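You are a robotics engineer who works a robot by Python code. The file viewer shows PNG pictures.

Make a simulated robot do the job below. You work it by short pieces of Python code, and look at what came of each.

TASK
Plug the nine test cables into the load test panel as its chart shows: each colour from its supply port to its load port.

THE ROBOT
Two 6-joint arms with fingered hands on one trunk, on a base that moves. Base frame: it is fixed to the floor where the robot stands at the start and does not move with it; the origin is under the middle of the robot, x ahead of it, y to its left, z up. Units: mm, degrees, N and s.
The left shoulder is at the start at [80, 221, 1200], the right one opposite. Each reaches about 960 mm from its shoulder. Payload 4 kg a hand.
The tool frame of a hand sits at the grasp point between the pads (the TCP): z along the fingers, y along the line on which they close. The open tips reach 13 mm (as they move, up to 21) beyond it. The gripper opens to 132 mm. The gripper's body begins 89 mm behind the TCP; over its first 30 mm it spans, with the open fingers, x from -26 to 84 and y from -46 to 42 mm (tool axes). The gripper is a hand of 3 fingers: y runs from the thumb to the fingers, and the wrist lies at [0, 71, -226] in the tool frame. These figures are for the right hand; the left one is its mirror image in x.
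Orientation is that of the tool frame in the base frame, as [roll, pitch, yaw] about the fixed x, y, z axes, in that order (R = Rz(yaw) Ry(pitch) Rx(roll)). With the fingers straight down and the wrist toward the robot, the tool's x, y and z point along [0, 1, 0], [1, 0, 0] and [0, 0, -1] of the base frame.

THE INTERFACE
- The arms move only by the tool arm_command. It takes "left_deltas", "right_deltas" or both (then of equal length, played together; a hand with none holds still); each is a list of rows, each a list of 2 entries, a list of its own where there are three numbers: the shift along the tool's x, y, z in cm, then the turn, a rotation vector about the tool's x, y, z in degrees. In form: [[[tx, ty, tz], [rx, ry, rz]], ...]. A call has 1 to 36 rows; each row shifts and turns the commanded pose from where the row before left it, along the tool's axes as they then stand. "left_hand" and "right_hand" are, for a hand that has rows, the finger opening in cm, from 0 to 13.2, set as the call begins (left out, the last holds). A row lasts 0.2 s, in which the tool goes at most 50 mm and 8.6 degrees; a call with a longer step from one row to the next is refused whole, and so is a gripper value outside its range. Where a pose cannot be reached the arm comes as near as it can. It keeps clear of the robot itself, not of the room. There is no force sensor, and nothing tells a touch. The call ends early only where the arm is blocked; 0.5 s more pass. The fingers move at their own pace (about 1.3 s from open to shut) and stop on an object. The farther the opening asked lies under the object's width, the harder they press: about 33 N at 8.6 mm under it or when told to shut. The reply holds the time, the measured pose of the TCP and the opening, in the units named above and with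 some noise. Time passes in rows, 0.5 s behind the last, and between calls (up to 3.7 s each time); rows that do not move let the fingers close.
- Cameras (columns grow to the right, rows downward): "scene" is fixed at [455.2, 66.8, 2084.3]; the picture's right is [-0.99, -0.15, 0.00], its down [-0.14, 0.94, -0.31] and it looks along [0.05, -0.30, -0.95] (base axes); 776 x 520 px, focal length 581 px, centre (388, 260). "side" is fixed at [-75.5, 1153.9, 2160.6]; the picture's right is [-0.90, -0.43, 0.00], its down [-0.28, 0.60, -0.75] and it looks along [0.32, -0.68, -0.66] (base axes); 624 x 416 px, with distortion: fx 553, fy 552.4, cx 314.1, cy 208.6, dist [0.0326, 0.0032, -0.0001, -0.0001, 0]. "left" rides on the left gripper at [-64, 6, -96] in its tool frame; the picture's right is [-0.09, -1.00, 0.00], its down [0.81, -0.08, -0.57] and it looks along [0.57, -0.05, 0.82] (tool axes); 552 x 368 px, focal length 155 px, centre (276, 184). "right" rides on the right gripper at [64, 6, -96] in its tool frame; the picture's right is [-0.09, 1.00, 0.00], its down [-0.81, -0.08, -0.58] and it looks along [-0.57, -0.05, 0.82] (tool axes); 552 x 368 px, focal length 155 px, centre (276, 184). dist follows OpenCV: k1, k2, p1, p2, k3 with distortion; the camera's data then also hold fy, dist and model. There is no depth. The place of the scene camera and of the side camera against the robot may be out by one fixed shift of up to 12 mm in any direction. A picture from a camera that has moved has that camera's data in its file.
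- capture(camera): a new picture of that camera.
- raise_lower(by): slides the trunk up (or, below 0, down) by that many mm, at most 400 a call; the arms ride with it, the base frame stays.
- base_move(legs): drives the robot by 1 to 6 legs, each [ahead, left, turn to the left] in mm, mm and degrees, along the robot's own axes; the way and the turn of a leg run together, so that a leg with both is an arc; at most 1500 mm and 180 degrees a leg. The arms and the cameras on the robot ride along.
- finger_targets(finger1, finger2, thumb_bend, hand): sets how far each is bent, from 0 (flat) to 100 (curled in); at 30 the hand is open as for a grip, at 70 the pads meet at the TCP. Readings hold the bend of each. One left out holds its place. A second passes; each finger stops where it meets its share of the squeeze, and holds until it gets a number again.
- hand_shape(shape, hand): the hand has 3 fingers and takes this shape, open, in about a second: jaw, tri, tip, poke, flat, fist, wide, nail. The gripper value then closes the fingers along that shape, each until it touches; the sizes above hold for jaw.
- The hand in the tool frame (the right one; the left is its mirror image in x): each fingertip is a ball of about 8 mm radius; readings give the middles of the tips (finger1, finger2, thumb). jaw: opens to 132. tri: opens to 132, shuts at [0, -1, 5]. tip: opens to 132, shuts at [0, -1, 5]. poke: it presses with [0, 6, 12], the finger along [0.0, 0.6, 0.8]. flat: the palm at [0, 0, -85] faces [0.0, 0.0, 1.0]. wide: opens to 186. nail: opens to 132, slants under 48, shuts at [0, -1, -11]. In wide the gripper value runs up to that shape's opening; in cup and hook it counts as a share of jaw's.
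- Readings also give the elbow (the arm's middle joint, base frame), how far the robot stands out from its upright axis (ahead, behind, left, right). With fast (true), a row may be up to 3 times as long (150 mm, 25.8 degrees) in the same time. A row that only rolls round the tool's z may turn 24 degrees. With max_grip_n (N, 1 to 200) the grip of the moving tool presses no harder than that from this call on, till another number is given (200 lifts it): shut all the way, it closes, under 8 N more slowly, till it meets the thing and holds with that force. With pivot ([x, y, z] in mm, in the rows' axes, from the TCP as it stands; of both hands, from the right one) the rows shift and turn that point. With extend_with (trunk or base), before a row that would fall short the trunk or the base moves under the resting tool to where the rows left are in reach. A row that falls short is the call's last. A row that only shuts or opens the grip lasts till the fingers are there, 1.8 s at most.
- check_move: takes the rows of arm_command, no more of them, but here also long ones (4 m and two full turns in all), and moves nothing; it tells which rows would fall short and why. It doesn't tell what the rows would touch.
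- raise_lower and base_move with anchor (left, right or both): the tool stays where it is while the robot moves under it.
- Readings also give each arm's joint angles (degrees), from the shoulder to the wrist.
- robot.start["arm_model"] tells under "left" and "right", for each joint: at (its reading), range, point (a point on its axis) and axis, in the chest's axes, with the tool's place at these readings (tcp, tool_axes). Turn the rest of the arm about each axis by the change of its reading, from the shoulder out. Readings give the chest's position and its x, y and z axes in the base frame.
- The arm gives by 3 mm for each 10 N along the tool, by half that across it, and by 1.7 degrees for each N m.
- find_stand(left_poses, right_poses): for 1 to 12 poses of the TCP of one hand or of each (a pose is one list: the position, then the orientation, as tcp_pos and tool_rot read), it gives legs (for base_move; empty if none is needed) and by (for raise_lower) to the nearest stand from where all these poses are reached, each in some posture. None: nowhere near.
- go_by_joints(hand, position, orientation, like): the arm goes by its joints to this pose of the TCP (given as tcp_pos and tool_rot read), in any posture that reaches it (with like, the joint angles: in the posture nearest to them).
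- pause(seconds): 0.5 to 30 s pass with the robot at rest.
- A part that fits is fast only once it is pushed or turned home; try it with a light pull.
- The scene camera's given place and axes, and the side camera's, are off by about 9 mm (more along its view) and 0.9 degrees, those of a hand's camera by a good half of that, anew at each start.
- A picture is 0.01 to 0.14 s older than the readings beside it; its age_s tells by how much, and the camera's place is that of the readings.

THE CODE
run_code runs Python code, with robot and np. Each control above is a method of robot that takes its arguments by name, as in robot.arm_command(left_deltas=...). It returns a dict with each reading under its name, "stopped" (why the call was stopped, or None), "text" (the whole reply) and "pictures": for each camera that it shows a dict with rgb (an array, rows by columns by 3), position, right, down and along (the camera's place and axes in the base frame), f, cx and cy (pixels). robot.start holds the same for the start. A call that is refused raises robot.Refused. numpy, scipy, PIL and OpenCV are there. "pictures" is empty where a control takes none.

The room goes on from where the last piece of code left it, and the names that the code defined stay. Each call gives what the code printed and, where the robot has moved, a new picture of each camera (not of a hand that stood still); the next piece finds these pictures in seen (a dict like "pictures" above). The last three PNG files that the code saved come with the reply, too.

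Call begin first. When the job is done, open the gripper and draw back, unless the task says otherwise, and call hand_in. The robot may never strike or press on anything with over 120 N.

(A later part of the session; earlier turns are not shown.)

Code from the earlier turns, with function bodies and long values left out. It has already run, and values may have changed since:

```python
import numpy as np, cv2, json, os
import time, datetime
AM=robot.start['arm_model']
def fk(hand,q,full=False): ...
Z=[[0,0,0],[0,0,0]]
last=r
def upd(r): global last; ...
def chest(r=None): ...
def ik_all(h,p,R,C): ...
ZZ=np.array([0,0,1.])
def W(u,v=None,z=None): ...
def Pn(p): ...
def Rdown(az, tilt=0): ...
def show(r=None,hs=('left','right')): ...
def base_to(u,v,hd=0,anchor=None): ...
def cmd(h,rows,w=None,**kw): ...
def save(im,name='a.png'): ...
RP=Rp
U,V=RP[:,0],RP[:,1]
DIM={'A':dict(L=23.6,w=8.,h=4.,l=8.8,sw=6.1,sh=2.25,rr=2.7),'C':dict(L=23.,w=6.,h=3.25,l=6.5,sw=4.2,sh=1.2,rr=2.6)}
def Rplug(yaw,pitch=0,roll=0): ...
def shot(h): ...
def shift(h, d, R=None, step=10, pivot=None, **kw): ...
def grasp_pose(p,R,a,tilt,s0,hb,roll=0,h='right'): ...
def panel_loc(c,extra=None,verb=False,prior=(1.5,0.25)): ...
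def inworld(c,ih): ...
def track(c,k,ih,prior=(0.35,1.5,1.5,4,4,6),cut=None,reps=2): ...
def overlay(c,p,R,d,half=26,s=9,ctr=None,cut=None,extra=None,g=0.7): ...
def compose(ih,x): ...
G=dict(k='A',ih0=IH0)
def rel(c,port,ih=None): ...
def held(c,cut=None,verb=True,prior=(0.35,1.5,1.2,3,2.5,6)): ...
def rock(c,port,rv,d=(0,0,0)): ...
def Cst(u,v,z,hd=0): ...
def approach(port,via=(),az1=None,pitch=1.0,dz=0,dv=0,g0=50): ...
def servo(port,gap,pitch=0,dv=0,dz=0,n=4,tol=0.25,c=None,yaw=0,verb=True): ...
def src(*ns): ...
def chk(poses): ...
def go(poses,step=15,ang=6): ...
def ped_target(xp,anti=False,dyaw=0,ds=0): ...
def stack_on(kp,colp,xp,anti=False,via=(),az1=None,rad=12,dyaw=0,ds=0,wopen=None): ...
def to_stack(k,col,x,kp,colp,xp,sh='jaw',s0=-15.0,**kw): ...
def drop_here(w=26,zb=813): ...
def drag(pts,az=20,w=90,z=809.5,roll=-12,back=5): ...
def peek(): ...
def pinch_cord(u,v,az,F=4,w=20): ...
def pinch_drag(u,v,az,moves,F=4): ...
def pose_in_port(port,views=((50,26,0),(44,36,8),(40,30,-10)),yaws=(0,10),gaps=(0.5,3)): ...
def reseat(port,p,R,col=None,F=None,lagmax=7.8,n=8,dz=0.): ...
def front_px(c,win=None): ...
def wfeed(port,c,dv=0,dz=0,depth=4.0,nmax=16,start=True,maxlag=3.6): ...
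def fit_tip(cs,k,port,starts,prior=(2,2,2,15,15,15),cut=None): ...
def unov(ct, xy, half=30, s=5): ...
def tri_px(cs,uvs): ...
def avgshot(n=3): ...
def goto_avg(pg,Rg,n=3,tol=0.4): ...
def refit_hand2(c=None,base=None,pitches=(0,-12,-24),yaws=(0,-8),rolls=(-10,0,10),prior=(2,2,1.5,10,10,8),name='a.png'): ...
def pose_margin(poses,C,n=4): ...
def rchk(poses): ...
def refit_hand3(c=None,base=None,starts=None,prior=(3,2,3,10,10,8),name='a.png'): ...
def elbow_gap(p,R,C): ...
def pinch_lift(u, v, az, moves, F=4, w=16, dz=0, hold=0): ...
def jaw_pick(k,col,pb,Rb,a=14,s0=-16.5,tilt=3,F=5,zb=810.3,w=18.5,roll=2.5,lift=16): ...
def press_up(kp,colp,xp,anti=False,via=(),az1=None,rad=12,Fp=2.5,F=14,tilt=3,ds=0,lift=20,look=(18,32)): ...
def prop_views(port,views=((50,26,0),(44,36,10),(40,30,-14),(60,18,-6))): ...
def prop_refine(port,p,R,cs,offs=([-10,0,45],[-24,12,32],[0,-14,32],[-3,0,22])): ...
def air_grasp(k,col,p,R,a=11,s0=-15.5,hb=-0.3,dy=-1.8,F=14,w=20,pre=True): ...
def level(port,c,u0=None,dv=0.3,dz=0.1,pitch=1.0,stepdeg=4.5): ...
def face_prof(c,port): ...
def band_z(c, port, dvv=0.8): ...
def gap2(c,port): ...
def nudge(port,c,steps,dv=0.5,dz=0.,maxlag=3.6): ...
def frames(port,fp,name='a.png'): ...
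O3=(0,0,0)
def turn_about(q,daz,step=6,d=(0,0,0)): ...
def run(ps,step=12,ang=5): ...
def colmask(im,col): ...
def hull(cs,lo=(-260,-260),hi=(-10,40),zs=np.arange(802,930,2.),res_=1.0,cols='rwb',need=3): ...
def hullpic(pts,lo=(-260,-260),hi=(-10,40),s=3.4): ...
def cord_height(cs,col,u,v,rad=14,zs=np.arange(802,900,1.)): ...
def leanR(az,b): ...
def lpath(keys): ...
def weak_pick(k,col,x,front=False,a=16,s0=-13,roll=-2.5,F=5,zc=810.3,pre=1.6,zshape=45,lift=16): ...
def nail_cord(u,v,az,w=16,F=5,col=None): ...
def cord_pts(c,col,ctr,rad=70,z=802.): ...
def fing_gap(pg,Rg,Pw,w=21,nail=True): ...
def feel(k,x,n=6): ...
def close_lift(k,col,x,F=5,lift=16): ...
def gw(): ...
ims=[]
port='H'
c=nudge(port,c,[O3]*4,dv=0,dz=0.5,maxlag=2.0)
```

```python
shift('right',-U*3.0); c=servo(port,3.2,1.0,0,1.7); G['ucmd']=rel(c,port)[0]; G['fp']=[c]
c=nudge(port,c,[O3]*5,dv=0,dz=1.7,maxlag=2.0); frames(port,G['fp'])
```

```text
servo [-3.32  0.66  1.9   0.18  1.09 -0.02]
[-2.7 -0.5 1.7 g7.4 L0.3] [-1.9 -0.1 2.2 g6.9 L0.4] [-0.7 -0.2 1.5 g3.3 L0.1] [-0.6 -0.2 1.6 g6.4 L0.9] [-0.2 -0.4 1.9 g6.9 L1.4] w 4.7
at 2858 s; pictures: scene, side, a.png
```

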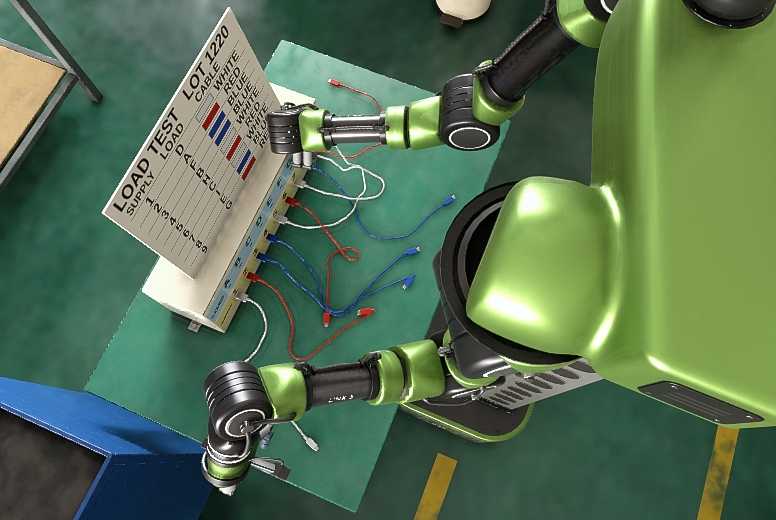

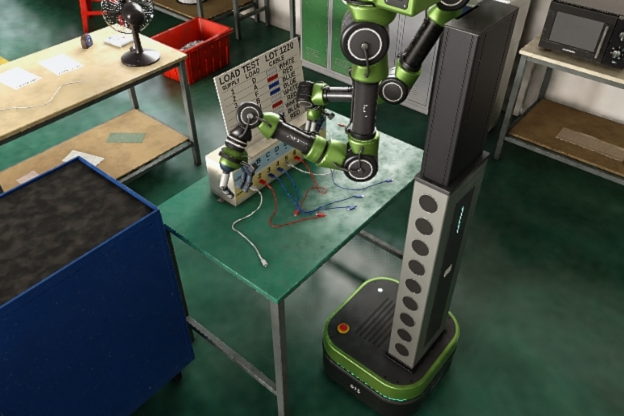

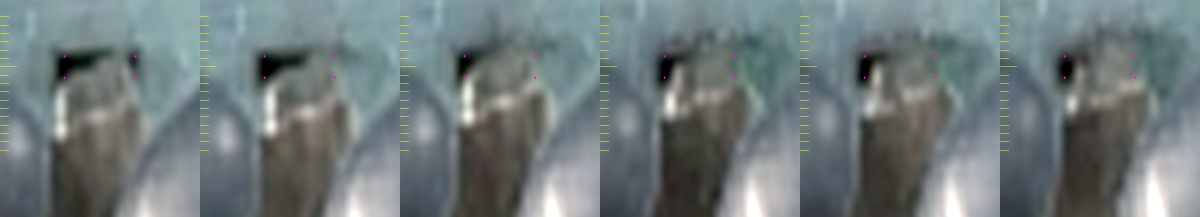

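```python
c=G['c']; 
best=[]
for rl in (-45,-30,-15,0,15,30,45):
    for pt in (0,15):
        ih,x,e=track(c,'C',compose(G['ih'],np.array([0,0,0,rl,-pt,0])),prior=(1.5,1.5,1.5,10,10,8)); best.append((e,ih))
best.sort(key=lambda t:t[0])
for e,ih in best[:5]: print(round(e,2),rel(c,'H',ih))
save(np.hstack([overlay(c,*inworld(c,best[0][1]),d,half=25,s=10) for d in (None,DIM['C'])])); save(cv2.resize(c['rgb'][100:280,180:400],None,fx=4,fy=4,interpolation=cv2.INTER_CUBIC),'b.png')
```

```text
0.77 [ -0.91  -2.35   2.88  -1.56   7.74 -29.91]
0.79 [-0.02 -1.26 -1.13 -4.05 -9.9  42.67]
0.79 [ 0.21 -3.08  1.53 -7.79  1.59 24.02]
0.79 [ -0.08  -1.43   2.85  -3.08   5.63 -65.39]
0.8 [ -1.02  -2.28   1.23  -2.54   3.   -19.72]
at 2858 s; pictures: a.png, b.png
```

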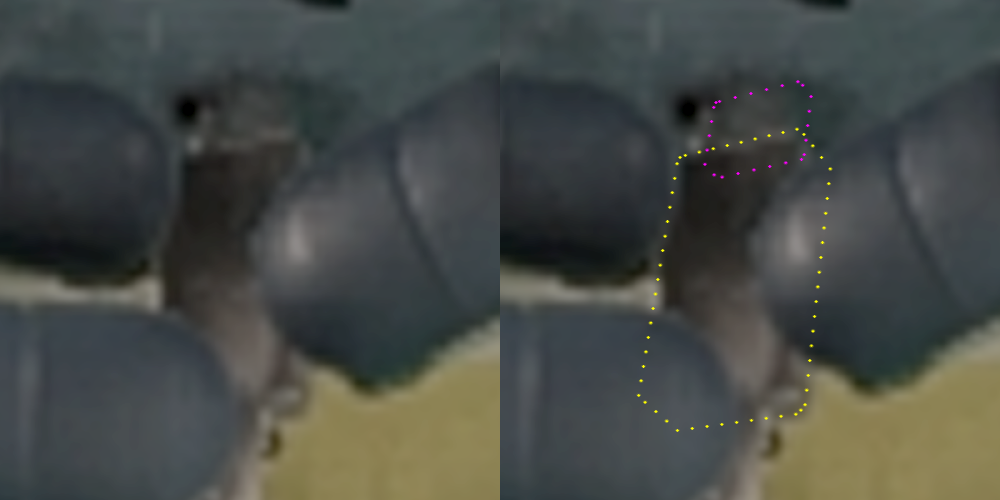

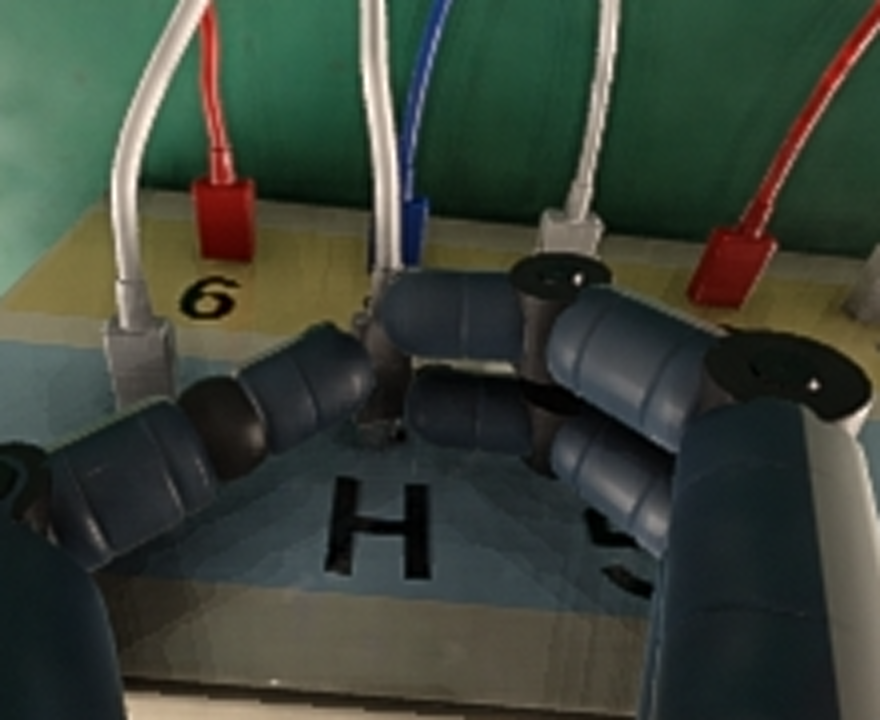

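```python
print(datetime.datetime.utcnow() if hasattr(datetime,'datetime') else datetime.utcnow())
G['ih']=best[0][1]; fp=[c]
rock(c,port,(4,0,0),(-0.9,1.0,-0.6)); c=panel_loc(shot('right')); fp.append(c); print(rel(c,port),gw())
rock(c,port,(4,0,0),(0,0.9,-0.6)); c=panel_loc(shot('right')); fp.append(c); print(rel(c,port),gw())
G['c']=c; frames(port,fp); save(cv2.resize(c['rgb'][100:280,180:400],None,fx=4,fy=4,interpolation=cv2.INTER_CUBIC),'b.png')
```

```text
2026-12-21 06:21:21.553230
[ -0.75  -1.71   2.15  -2.1    7.61 -25.8 ] 4.5
[ -0.66  -1.     0.86  -2.65   7.39 -21.86] 1.9
at 2860 s; pictures: scene, right, side, a.png, b.png
```

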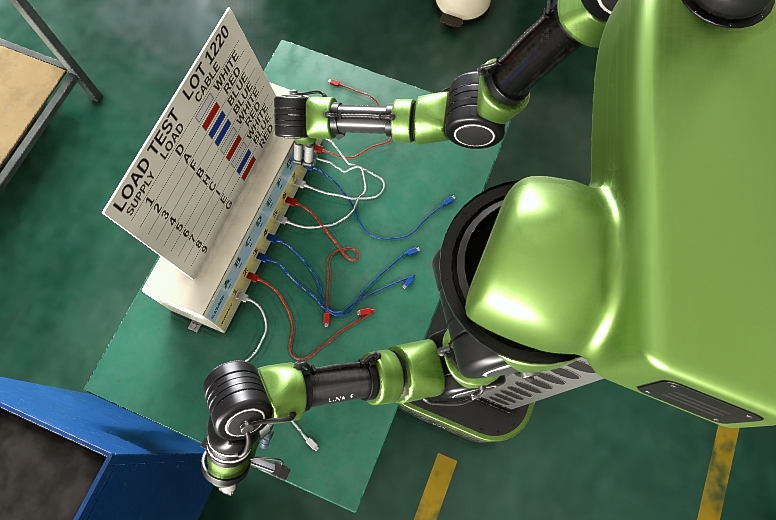

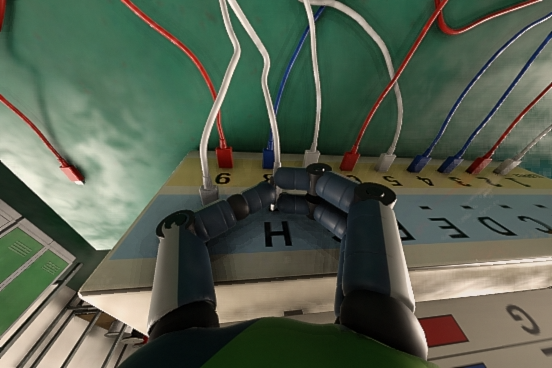

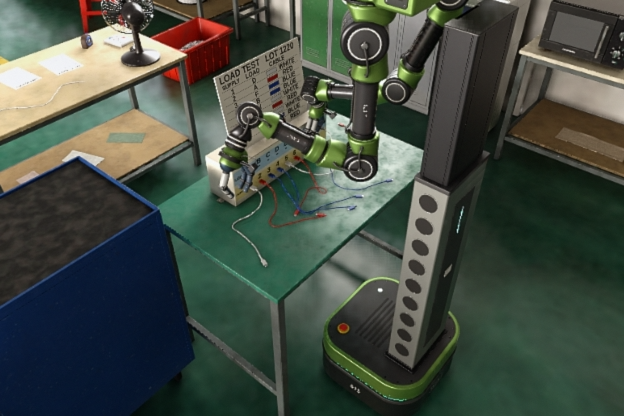

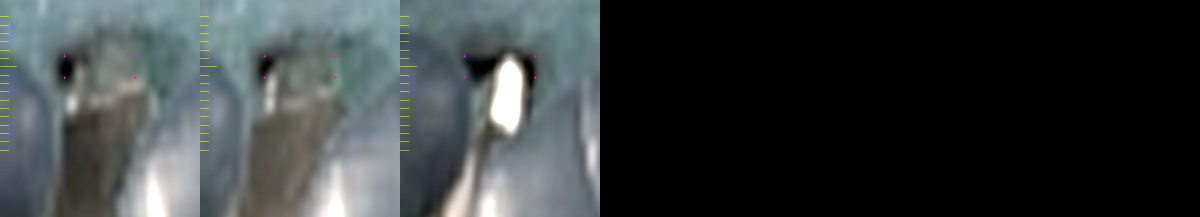

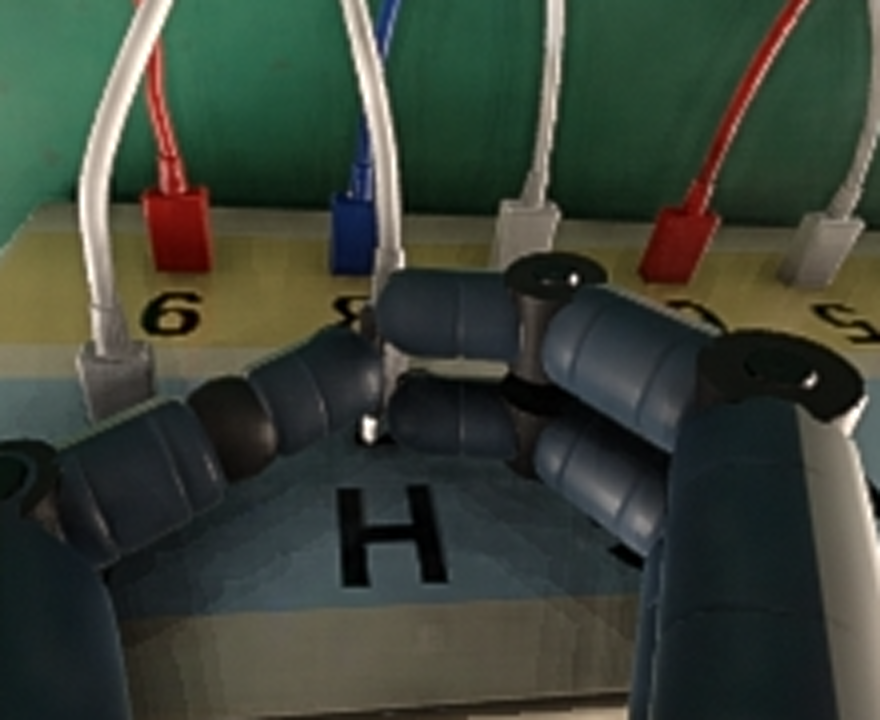

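```python
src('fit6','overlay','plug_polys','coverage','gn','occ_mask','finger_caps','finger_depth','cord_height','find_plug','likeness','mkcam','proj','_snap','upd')
print(AM['right']['range'],AM['left']['range']); print(Pn(np.array(last['chest position'])), [Pn(chest()[:3,:3]@a+chest()[:3,3]).round() for a,_ in fk('right',np.array(last['right_joint angles']),True)[1]])
```

```text
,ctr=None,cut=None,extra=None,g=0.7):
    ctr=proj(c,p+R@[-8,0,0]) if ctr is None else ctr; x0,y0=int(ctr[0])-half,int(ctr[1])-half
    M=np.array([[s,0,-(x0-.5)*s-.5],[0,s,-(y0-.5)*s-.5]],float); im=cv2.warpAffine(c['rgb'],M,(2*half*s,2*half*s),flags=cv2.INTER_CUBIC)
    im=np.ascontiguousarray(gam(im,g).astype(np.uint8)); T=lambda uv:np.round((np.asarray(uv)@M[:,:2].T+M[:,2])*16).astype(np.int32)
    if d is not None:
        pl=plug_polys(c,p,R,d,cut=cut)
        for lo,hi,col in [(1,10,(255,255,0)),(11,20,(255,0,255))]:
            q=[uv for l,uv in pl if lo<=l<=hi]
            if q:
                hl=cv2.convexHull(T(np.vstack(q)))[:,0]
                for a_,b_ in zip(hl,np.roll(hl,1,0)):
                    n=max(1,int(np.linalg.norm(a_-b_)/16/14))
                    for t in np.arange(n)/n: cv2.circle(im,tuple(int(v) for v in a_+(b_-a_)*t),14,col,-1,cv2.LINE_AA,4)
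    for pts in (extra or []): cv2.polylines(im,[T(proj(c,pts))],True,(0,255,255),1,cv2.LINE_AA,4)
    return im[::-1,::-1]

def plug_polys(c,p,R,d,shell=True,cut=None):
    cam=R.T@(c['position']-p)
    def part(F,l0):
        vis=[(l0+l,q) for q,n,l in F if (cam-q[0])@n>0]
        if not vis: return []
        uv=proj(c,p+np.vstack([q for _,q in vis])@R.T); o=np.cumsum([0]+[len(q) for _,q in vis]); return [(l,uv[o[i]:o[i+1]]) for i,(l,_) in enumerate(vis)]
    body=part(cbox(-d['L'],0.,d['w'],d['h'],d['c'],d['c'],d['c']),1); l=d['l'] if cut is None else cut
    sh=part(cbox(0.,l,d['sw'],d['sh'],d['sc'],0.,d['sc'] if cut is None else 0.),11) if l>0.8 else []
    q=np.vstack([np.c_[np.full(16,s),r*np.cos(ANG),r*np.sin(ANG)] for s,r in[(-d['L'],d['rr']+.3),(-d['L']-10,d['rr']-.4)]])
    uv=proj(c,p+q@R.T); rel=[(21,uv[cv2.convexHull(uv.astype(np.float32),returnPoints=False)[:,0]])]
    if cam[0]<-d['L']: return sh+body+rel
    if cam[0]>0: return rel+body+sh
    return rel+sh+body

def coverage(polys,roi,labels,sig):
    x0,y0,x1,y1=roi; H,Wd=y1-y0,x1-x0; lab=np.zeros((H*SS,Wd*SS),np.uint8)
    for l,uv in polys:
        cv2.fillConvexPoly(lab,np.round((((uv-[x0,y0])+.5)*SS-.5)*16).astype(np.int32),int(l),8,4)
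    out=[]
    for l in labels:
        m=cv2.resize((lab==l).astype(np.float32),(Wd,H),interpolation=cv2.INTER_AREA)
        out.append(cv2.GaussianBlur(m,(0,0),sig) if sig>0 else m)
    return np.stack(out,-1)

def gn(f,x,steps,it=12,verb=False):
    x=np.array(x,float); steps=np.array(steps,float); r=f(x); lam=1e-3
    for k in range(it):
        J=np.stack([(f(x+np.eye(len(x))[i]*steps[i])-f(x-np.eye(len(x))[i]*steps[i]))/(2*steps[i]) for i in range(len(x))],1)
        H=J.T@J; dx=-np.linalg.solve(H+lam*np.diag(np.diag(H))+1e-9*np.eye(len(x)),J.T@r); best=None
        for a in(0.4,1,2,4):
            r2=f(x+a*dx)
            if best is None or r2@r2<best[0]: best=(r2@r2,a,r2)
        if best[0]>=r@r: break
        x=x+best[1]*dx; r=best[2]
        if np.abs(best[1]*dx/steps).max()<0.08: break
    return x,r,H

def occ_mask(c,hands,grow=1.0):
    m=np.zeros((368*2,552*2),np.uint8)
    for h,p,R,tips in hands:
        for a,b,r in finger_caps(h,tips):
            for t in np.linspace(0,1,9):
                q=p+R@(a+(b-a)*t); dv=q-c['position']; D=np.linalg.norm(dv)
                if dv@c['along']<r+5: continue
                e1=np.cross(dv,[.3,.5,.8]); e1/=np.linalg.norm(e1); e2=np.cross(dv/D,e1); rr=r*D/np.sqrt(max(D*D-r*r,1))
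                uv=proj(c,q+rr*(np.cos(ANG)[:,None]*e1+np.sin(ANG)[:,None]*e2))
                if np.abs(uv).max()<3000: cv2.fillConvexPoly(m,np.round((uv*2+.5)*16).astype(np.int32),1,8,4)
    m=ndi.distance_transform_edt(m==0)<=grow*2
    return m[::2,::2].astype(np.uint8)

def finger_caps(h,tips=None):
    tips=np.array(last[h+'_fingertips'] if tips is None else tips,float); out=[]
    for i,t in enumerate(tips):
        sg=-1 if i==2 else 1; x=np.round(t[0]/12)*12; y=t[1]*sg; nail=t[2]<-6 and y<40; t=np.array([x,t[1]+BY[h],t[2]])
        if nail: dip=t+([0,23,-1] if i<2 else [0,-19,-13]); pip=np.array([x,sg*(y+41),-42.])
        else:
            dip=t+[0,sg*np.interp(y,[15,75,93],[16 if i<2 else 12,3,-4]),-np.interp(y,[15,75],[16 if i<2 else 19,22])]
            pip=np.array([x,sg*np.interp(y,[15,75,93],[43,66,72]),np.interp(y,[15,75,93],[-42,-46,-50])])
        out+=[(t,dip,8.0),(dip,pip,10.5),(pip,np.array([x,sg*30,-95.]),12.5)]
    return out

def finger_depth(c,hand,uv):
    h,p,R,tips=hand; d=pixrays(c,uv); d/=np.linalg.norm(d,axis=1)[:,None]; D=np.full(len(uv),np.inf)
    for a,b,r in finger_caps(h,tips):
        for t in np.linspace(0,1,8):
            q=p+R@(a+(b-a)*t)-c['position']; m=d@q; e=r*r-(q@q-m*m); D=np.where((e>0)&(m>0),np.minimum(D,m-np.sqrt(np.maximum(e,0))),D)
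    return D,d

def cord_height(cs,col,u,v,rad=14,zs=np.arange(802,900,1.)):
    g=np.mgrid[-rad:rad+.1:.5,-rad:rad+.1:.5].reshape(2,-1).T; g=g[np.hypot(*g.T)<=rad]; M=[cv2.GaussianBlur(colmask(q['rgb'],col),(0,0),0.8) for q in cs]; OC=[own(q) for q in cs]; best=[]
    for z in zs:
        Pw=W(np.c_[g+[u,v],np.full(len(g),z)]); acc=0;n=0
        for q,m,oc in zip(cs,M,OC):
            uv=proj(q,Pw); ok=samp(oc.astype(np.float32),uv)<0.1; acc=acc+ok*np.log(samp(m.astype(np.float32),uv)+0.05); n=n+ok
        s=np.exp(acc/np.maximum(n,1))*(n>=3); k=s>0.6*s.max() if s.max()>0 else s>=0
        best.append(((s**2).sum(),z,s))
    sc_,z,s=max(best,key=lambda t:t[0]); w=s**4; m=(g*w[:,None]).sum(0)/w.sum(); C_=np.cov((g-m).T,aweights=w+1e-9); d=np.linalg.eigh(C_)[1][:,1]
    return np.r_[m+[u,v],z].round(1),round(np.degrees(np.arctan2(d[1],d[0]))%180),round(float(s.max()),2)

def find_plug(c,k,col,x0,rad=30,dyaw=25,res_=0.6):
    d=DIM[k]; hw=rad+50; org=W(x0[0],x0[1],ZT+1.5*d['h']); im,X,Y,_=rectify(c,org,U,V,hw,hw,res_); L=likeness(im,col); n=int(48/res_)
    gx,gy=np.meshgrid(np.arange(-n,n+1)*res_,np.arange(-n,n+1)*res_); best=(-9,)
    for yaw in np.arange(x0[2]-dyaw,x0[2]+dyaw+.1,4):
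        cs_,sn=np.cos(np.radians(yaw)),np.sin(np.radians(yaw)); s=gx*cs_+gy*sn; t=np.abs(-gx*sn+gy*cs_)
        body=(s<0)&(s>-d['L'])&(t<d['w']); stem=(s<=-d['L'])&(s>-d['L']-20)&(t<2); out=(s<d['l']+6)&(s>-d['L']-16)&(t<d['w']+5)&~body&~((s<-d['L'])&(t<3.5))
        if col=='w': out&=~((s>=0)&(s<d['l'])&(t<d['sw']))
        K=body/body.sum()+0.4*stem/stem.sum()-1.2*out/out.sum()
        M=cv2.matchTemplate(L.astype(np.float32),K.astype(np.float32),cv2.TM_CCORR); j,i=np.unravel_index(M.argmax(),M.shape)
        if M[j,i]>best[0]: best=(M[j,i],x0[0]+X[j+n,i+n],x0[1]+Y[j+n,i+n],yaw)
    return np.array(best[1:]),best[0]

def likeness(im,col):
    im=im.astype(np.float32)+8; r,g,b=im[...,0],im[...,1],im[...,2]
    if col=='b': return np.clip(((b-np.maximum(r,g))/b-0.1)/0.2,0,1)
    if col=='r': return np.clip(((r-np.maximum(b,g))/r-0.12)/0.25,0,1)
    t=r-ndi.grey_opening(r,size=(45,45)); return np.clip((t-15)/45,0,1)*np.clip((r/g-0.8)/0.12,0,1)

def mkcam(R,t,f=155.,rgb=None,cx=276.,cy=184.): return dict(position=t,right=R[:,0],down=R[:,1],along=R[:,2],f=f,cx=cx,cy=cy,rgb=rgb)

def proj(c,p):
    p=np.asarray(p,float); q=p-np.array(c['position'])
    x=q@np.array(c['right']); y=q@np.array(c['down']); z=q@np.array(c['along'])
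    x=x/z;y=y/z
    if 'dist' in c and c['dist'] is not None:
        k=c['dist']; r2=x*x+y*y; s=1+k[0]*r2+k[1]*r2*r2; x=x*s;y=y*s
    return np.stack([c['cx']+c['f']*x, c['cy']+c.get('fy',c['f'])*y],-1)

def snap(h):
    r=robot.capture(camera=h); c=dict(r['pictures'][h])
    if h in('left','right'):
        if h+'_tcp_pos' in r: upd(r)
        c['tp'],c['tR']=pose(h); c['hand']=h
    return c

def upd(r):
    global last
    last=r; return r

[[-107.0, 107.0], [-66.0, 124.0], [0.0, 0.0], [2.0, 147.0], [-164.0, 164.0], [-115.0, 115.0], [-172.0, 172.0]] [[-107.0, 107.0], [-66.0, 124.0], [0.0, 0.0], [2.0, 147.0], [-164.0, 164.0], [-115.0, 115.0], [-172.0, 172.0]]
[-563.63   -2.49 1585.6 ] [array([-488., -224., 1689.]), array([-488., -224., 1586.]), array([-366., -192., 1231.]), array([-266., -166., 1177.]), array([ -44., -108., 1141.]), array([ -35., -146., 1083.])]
at 2860 s; pictures: none, as the robot has not moved
```

```python
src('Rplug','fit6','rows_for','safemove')
def bq(h,p,R,C=None):
    o=ik_all(h,p,R,chest() if C is None else C)
    return [(round(m),q.round()) for m,q in o if m>0 and abs(q[0])<107]
for psi in (225,250,270):
  for th in (0,45,70,90):
    R=Rplug(psi,-th); pg,Rg=grasp_pose(W(-230,-120,930),R,11,3,-15.5,0); print(psi,th,Pn(pg).round(),bq('right',pg,Rg))
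  print('L',bq('left',W(-230,-70,965),Rdown(psi)))
```

```text
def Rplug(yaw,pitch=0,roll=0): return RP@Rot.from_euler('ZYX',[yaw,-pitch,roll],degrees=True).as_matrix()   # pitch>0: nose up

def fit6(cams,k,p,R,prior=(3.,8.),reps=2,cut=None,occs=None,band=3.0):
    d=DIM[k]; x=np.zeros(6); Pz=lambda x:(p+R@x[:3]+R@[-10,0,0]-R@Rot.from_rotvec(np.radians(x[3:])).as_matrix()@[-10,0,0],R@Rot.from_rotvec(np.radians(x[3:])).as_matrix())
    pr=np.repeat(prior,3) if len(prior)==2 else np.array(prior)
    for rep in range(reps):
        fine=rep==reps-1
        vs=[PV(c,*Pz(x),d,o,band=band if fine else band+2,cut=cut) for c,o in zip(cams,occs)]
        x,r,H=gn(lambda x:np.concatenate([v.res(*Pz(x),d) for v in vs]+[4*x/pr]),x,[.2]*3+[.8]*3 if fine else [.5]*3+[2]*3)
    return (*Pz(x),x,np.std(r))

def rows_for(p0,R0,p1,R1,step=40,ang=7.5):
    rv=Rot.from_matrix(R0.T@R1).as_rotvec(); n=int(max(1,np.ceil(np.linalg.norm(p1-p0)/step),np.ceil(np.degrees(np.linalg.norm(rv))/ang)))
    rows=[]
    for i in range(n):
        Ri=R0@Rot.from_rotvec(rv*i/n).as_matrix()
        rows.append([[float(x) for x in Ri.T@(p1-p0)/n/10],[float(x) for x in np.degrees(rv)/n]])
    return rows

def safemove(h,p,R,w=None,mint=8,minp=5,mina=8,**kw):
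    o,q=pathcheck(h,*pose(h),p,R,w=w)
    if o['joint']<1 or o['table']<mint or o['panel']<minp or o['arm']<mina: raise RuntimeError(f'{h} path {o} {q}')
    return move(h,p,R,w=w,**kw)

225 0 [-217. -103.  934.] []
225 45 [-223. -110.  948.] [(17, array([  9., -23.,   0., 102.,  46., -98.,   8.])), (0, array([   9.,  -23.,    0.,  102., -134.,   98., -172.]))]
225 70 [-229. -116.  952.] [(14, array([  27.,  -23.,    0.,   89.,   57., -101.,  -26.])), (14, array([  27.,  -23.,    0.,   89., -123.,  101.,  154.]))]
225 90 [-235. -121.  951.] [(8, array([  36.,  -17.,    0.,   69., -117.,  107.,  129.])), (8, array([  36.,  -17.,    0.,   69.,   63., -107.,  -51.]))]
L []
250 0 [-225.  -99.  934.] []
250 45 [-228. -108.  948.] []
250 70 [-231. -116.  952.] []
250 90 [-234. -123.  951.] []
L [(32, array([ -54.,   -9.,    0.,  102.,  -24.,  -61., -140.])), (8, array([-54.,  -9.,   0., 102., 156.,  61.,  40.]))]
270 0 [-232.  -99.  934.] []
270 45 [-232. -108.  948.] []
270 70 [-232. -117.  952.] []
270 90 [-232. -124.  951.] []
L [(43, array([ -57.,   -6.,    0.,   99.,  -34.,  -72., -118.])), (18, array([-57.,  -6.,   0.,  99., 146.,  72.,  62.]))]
at 2860 s; pictures: none, as the robot has not moved
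```

```python
def mgn(h,p,R,C):
    o=[(m,q) for m,q in ik_all(h,p,R,C) if q[5]<0 and abs(q[0])<107]
    return (round(o[0][0]),o[0][1]) if o else (-99,None)
for bu,bv,cz_ in ((-570,0,1586),(-570,0,1500),(-620,0,1586),(-620,0,1480)):
  C=Cst(bu,bv,cz_); print('stand',bu,bv,cz_)
  for pu,pv,pz in ((-230,-120,950),(-230,0,950),(-230,100,950),(-280,0,950),(-200,0,1000)):
    s=''
    for psi in (150,180,200,225,250,270,300):
        m=[mgn('right',*grasp_pose(W(pu,pv,pz),Rplug(psi,-th),11,3,-15.5,0),C)[0] for th in (45,85)]
        d=RP@np.array([np.cos(np.radians(psi)),np.sin(np.radians(psi)),0]); pl=W(pu,pv,pz+45)-45*d
        s+=' | %d: R%3d%4d L%3d%4d'%(psi,*m,mgn('left',pl,Rdown(psi),C)[0],mgn('left',pl,Rdown(psi+180),C)[0])
    print(' ',pu,pv,pz,s)
```

```text
stand -570 0 1586
  -230 -120 950  | 150: R 21  18 L 28   6 | 180: R 30 -13 L 44  -7 | 200: R 34  33 L 23 -14 | 225: R 14   7 L -6 -18 | 250: R -3  -8 L 28 -15 | 270: R-13 -14 L 39  -9 | 300: R-19 -10 L 18   8
  -230 0 950  | 150: R -1  14 L 18   7 | 180: R 40  24 L 35  -7 | 200: R 39  16 L 38 -15 | 225: R 37  41 L 10 -21 | 250: R 13  12 L 11 -22 | 270: R -1  -2 L 32 -17 | 300: R-14  -6 L 25  -3
  -230 100 950  | 150: R -8  17 L  8  14 | 180: R 42  17 L 25  -1 | 200: R 46   8 L 34 -10 | 225: R 48  47 L 30 -19 | 250: R 25  30 L -1 -23 | 270: R  9  11 L 18 -22 | 300: R -6 -99 L 27 -12
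  -280 0 950  | 150: R -3  14 L 20   3 | 180: R 36  13 L 36 -10 | 200: R 34  14 L 33 -18 | 225: R 38  36 L  3 -23 | 250: R 16  12 L 20 -21 | 270: R  1  -2 L 28 -15 | 300: R-13 -13 L 21   0
  -200 0 1000  | 150: R 11   3 L 11   3 | 180: R 32  14 L 27 -11 | 200: R 32  35 L 35 -20 | 225: R 29  39 L 11 -28 | 250: R  6   8 L  5 -29 | 270: R -8  -7 L 27 -25 | 300: R-21 -17 L 21 -10
stand -570 0 1500
  -230 -120 950  | 150: R 20   2 L 18  -5 | 180: R 19 -10 L 32 -19 | 200: R 20  26 L 18 -27 | 225: R  5   1 L -6 -32 | 250: R-14 -17 L 22 -28 | 270: R-25 -27 L 27 -20 | 300: R-33 -35 L  7  -3
  -230 0 950  | 150: R  9  -3 L  7  -3 | 180: R 24   1 L 23 -18 | 200: R 24  29 L 26 -27 | 225: R 27  35 L  7 -35 | 250: R  3   6 L  8 -35 | 270: R-12 -10 L 19 -30 | 300: R-27 -26 L 14 -14
  -230 100 950  | 150: R  3  -2 L -2   3 | 180: R 33  -6 L 13 -12 | 200: R 31   8 L 22 -22 | 225: R 33  40 L 17 -32 | 250: R 16  27 L -2 -37 | 270: R -1   5 L 12 -36 | 300: R-19 -15 L 13 -24
  -280 0 950  | 150: R -2  -1 L  9  -8 | 180: R 21   2 L 24 -22 | 200: R 20  26 L 20 -30 | 225: R 22  28 L  1 -37 | 250: R  7   6 L 14 -35 | 270: R -9 -10 L 14 -28 | 300: R-26 -27 L  9 -11
  -200 0 1000  | 150: R 19  -3 L  1  -7 | 180: R 18   1 L 15 -22 | 200: R 18  29 L 24 -31 | 225: R 19  36 L  7 -41 | 250: R -4   4 L  3 -43 | 270: R-18 -14 L 15 -37 | 300: R-33 -31 L  9 -21
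stand -620 0 1586
  -230 -120 950  | 150: R 39  18 L 28  10 | 180: R 37  27 L 43  -2 | 200: R 39  39 L 28  -9 | 225: R 14  12 L -4 -14 | 250: R -3  -4 L 22 -14 | 270: R-12 -10 L 42  -9 | 300: R-17 -99 L 22   6
  -230 0 950  | 150: R 10  14 L 17  11 | 180: R 43  35 L 33  -3 | 200: R 43  41 L 42 -11 | 225: R 33  39 L 15 -19 | 250: R 11  12 L  4 -21 | 270: R -2   0 L 32 -17 | 300: R-12 -99 L 29  -4
  -230 100 950  | 150: R -1  17 L  8  17 | 180: R 52  21 L 24   1 | 200: R 51   1 L 35  -8 | 225: R 45  52 L 33 -17 | 250: R 22  28 L  2 -22 | 270: R  8  11 L 12 -22 | 300: R -5 -99 L 31 -13
  -280 0 950  | 150: R -1  14 L 18   7 | 180: R 40  24 L 35  -7 | 200: R 39  16 L 38 -15 | 225: R 37  41 L 10 -21 | 250: R 13  12 L 11 -22 | 270: R -1  -2 L 32 -17 | 300: R-14  -6 L 25  -3
  -200 0 1000  | 150: R 21   2 L 11   8 | 180: R 36  26 L 26  -7 | 200: R 37  40 L 36 -16 | 225: R 26  37 L 14 -25 | 250: R  4   9 L  0 -28 | 270: R -8  -6 L 25 -24 | 300: R-19 -99 L 25 -11
stand -620 0 1480
  -230 -120 950  | 150: R 20  -4 L 15  -3 | 180: R 19  25 L 28 -17 | 200: R 22  30 L 21 -26 | 225: R  3   6 L -5 -32 | 250: R-16 -15 L 16 -30 | 270: R-27 -26 L 27 -23 | 300: R-35 -34 L  9  -7
  -230 0 950  | 150: R 20  -8 L  4  -2 | 180: R 24  -8 L 19 -17 | 200: R 25  33 L 28 -26 | 225: R 21  36 L 10 -35 | 250: R -1   5 L  2 -38 | 270: R-15 -11 L 21 -33 | 300: R-29 -26 L 15 -18
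  -230 100 950  | 150: R 11  -7 L -5   4 | 180: R 34  -1 L 10 -12 | 200: R 32  43 L 20 -22 | 225: R 33  45 L 21 -33 | 250: R 11  23 L  0 -39 | 270: R -5   2 L  8 -39 | 300: R-21 -16 L 15 -28
  -280 0 950  | 150: R 11  -6 L  5  -6 | 180: R 21  -3 L 20 -21 | 200: R 20  28 L 23 -30 | 225: R 24  34 L  6 -38 | 250: R  1   5 L  7 -39 | 270: R-14 -12 L 16 -32 | 300: R-30 -28 L 11 -16
  -200 0 1000  | 150: R 25   3 L -2  -5 | 180: R 20  29 L 13 -20 | 200: R 21  32 L 21 -30 | 225: R 14  34 L 10 -40 | 250: R -7   3 L -1 -44 | 270: R-21 -14 L 18 -39 | 300: R-35 -31 L 10 -24
at 2860 s; pictures: none, as the robot has not moved
```

```python
shift('right',-U*20,step=5); print(gw())
ims=[]
for k_ in [(-110,-160,905,188,0),(-170,-175,895,185,0)]:
    run(lpath([k_])); print(k_,gw())
c=shot('right'); save(cv2.resize(c['rgb'][100:280,180:400],None,fx=4,fy=4,interpolation=cv2.INTER_CUBIC),'b.png'); show()
```

```text
1.1
(-110, -160, 905, 188, 0) 1.0
(-170, -175, 895, 185, 0) 1.0
t 2864.9 stopped None base [224.6, -270.4, -15.0] chest [225.4, -267.1, 1585.6]
  left panel [-232.12  466.21 1116.4 ] rot [-179.8, 0.4, -15.9] w 29.5 q [35.2, -7.4, 0.0, 126.5, -31.6, -92.3, -135.3]
  right panel [-169.66 -175.33  895.1 ] rot [179.9, -0.1, 170.5] w 1.0 q [-21.3, -6.0, 0.0, 87.6, -38.2, -93.4, -72.5]
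at 2865 s; pictures: scene, right, side, b.png
```

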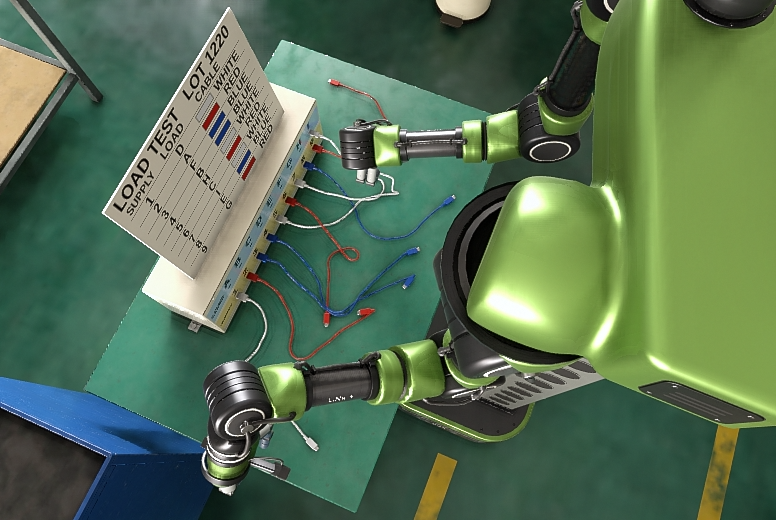

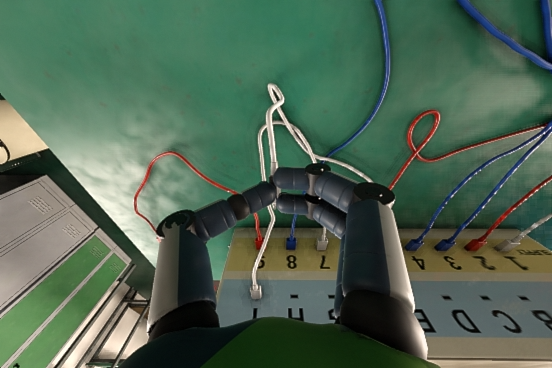

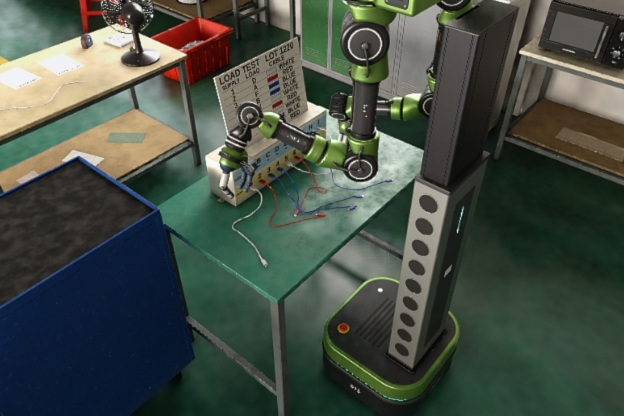

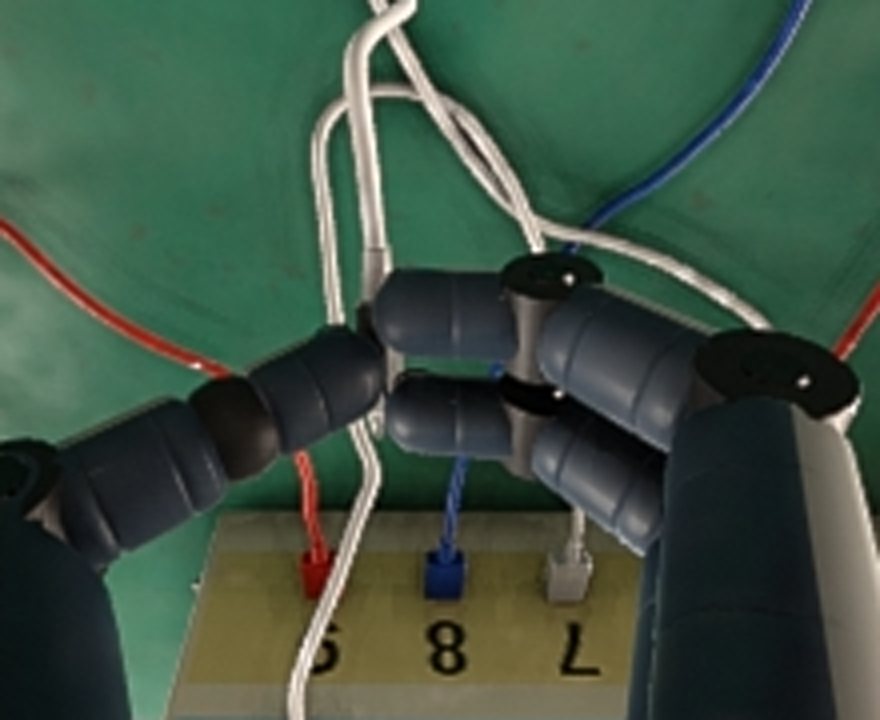

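```python
keys=[(-205,-205,870,135,5),(-235,-215,870,90,12),(-265,-190,890,55,28),(-280,-150,910,35,45)]
ps=lpath(keys); print(chk(ps)); print(rchk(ps))
C=Cst(-620,-40,1586); print([mgn('right',p,R,C)[0] for p,R in ps])
```

```text
{'joint': 6, 'table': 52, 'panel': 144, 'arm': 296}
every row is in reach
right fingertips at the last pose, as now bent (base frame): [[465.0, -480.0, 927.0], [448.0, -490.0, 913.0], [453.0, -471.0, 915.0]]
[15, 10, 7, 6, 6, 9, 18, 33, 34]
at 2865 s; pictures: scene, side
```

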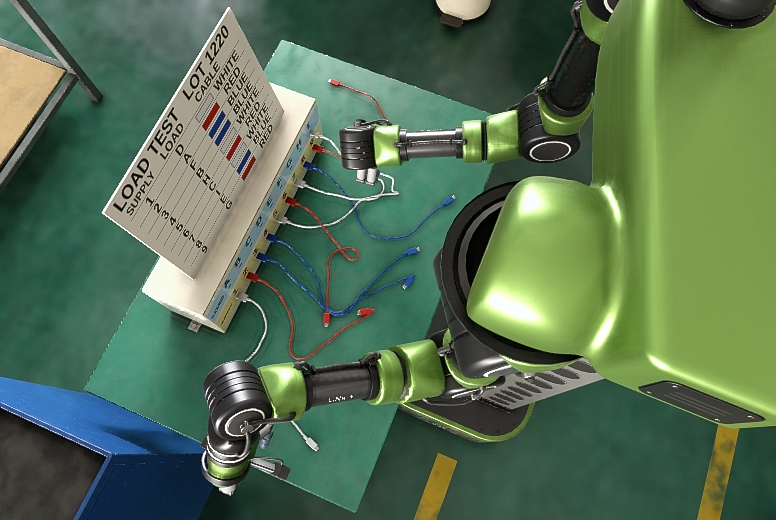

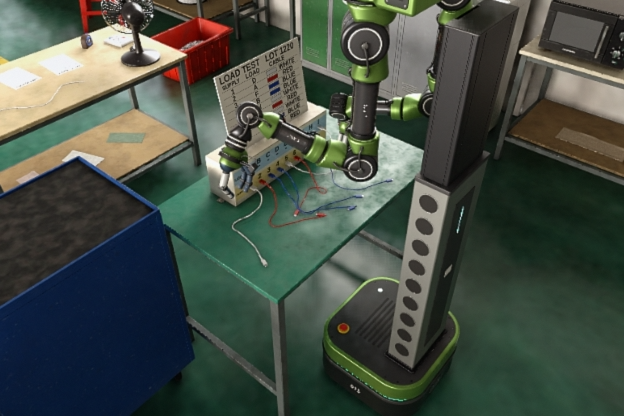

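```python
base_to(-620,-40); print(gw()); show()
ims=[]
for k_ in [(-222,-215,875,135,5),(-235,-215,870,90,12),(-265,-190,890,55,28),(-280,-150,910,35,45)]:
    run(lpath([k_])); c=shot('right'); ims.append(c['rgb']); print(k_,gw())
    if gw()<0.3: break
while len(ims)<4: ims.append(ims[0]*0)
save(np.vstack([np.hstack(ims[:2]),np.hstack(ims[2:])])); show()
```

```text
0.9
t 2866.8 stopped None base [160.8, -284.1, -15.1] chest [166.1, -285.1, 1585.6]
  left panel [-286.44  433.44 1115.1 ] rot [-179.8, 0.5, -15.9] w 29.5 q [35.2, -7.4, 0.0, 126.4, -31.7, -92.3, -135.2]
  right panel [-223.01 -206.71  892.9 ] rot [-180.0, 0.0, 170.0] w 0.9 q [-21.4, -5.9, 0.0, 87.4, -38.1, -93.6, -71.9]
(-222, -215, 875, 135, 5) 0.9
(-235, -215, 870, 90, 12) 0.1
t 2873.0 stopped None base [160.7, -284.1, -15.1] chest [163.1, -285.2, 1585.3]
  left panel [-288.76  430.86 1115.8 ] rot [-179.8, 0.4, -15.9] w 29.5 q [35.2, -7.4, 0.0, 126.5, -31.6, -92.3, -135.3]
  right panel [-235.93 -214.99  871.3 ] rot [168.1, 0.0, 75.2] w 0.1 q [-7.7, -5.3, 0.0, 84.3, 3.6, -106.8, 7.7]
at 2873 s; pictures: scene, right, left, side, a.png
```

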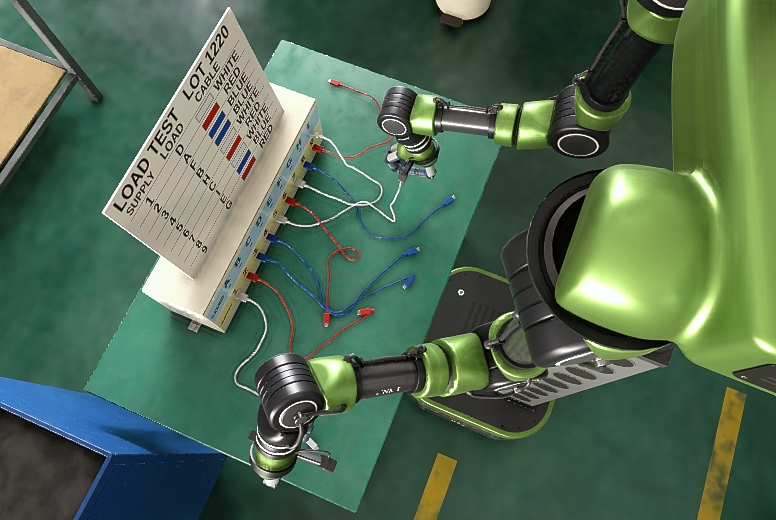

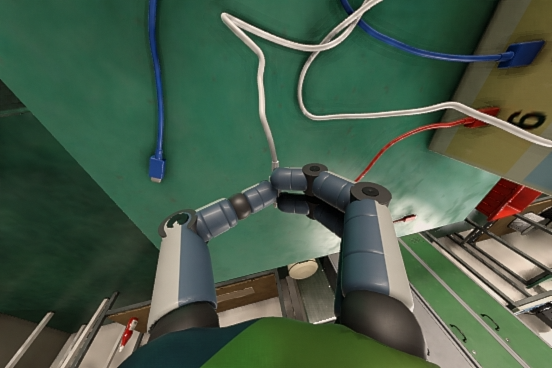

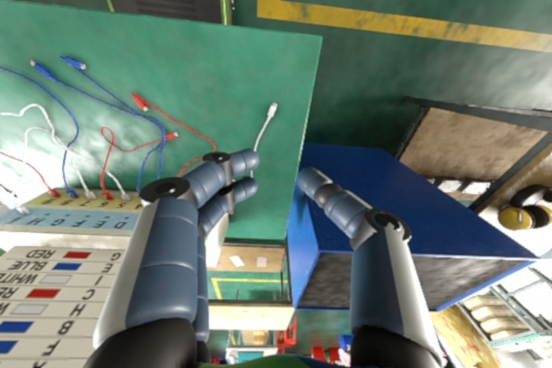

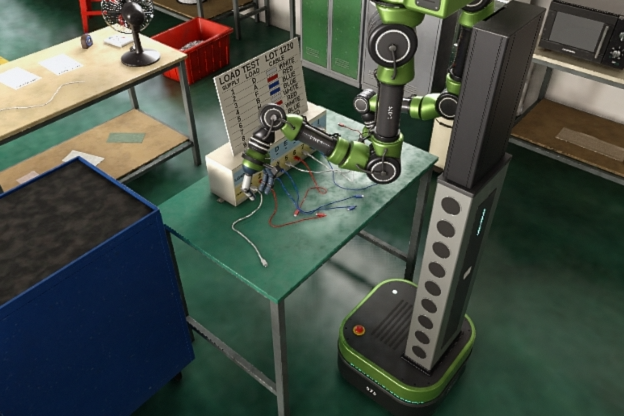

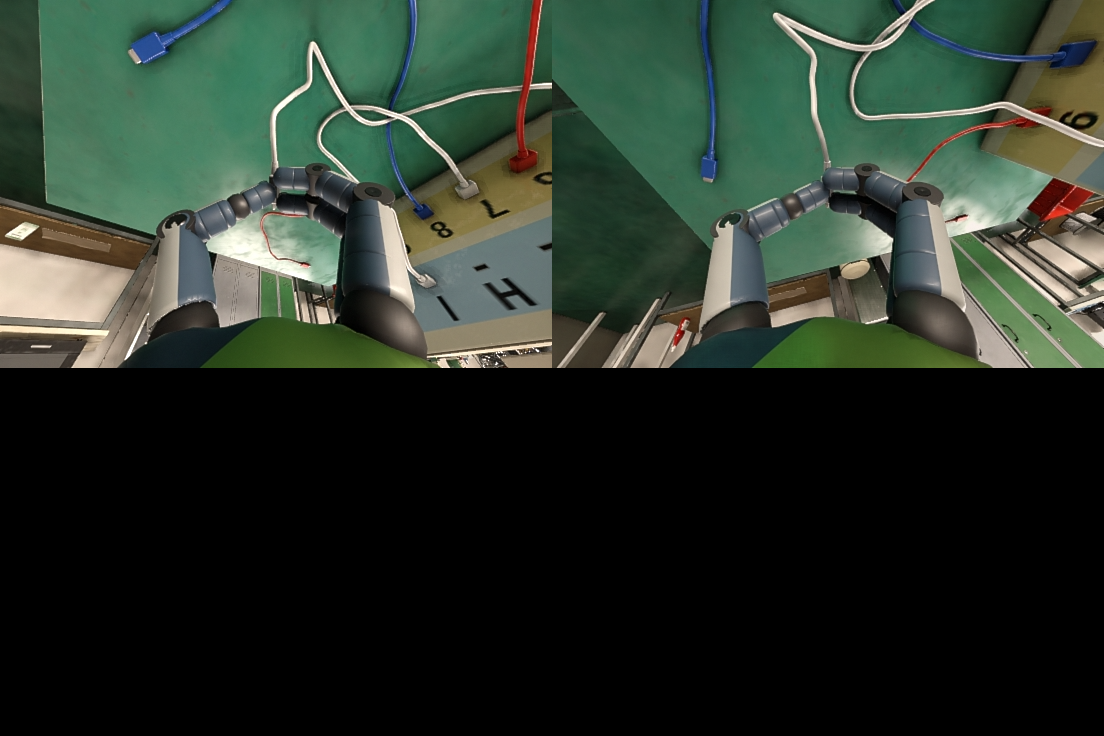

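```python
run(lpath([(-255,-220,835,75,8),(-285,-222,815,50,3)])); print(gw()); c=shot('right')
save(cv2.resize(c['rgb'][40:280,140:440],None,fx=3,fy=3,interpolation=cv2.INTER_CUBIC),'b.png')
```

```text
0.1
at 2876 s; pictures: scene, right, side, b.png
```

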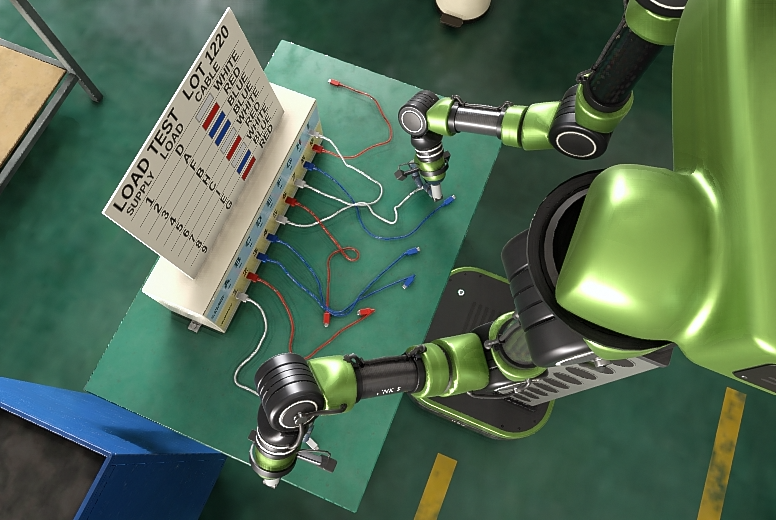

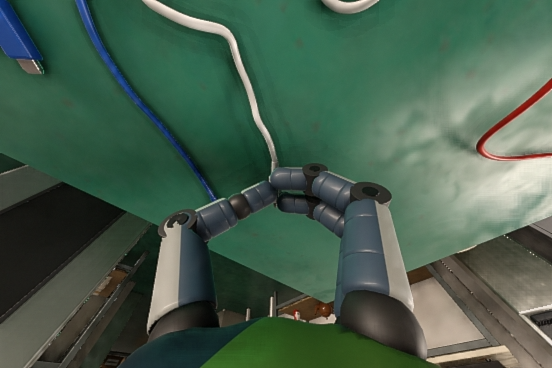

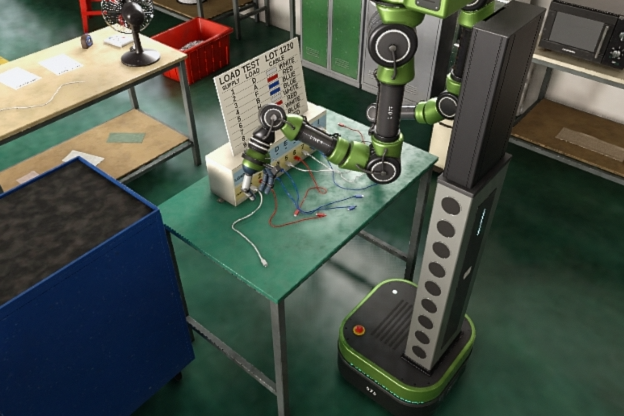

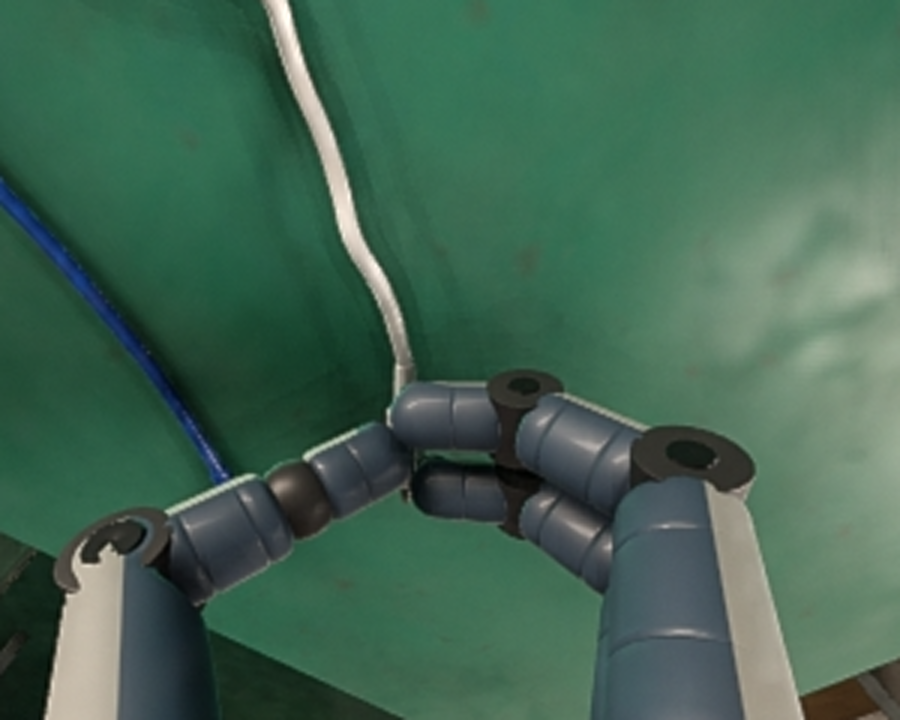

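```python
shift('right',-ZZ*8,step=4); upd(robot.pause(seconds=12)); cmd('right',[Z],w=26,max_grip_n=30); shift('right',ZZ*45)
cs=[shot('right')]
for k_ in [(-270,-180,880,50,10),(-240,-235,880,50,10),(-310,-190,890,35,15)]:
    run(lpath([k_])); cs.append(shot('right'))
save(np.vstack([np.hstack([q['rgb'] for q in cs[:2]]),np.hstack([q['rgb'] for q in cs[2:]])]))
pts=hull(cs,lo=(-380,-300),hi=(-120,-40),zs=np.arange(800,880,2.),cols='wb'); save(hullpic(pts,lo=(-380,-300),hi=(-120,-40)),'b.png')
```

```text
at 2897 s; pictures: scene, right, side, a.png, b.png
```

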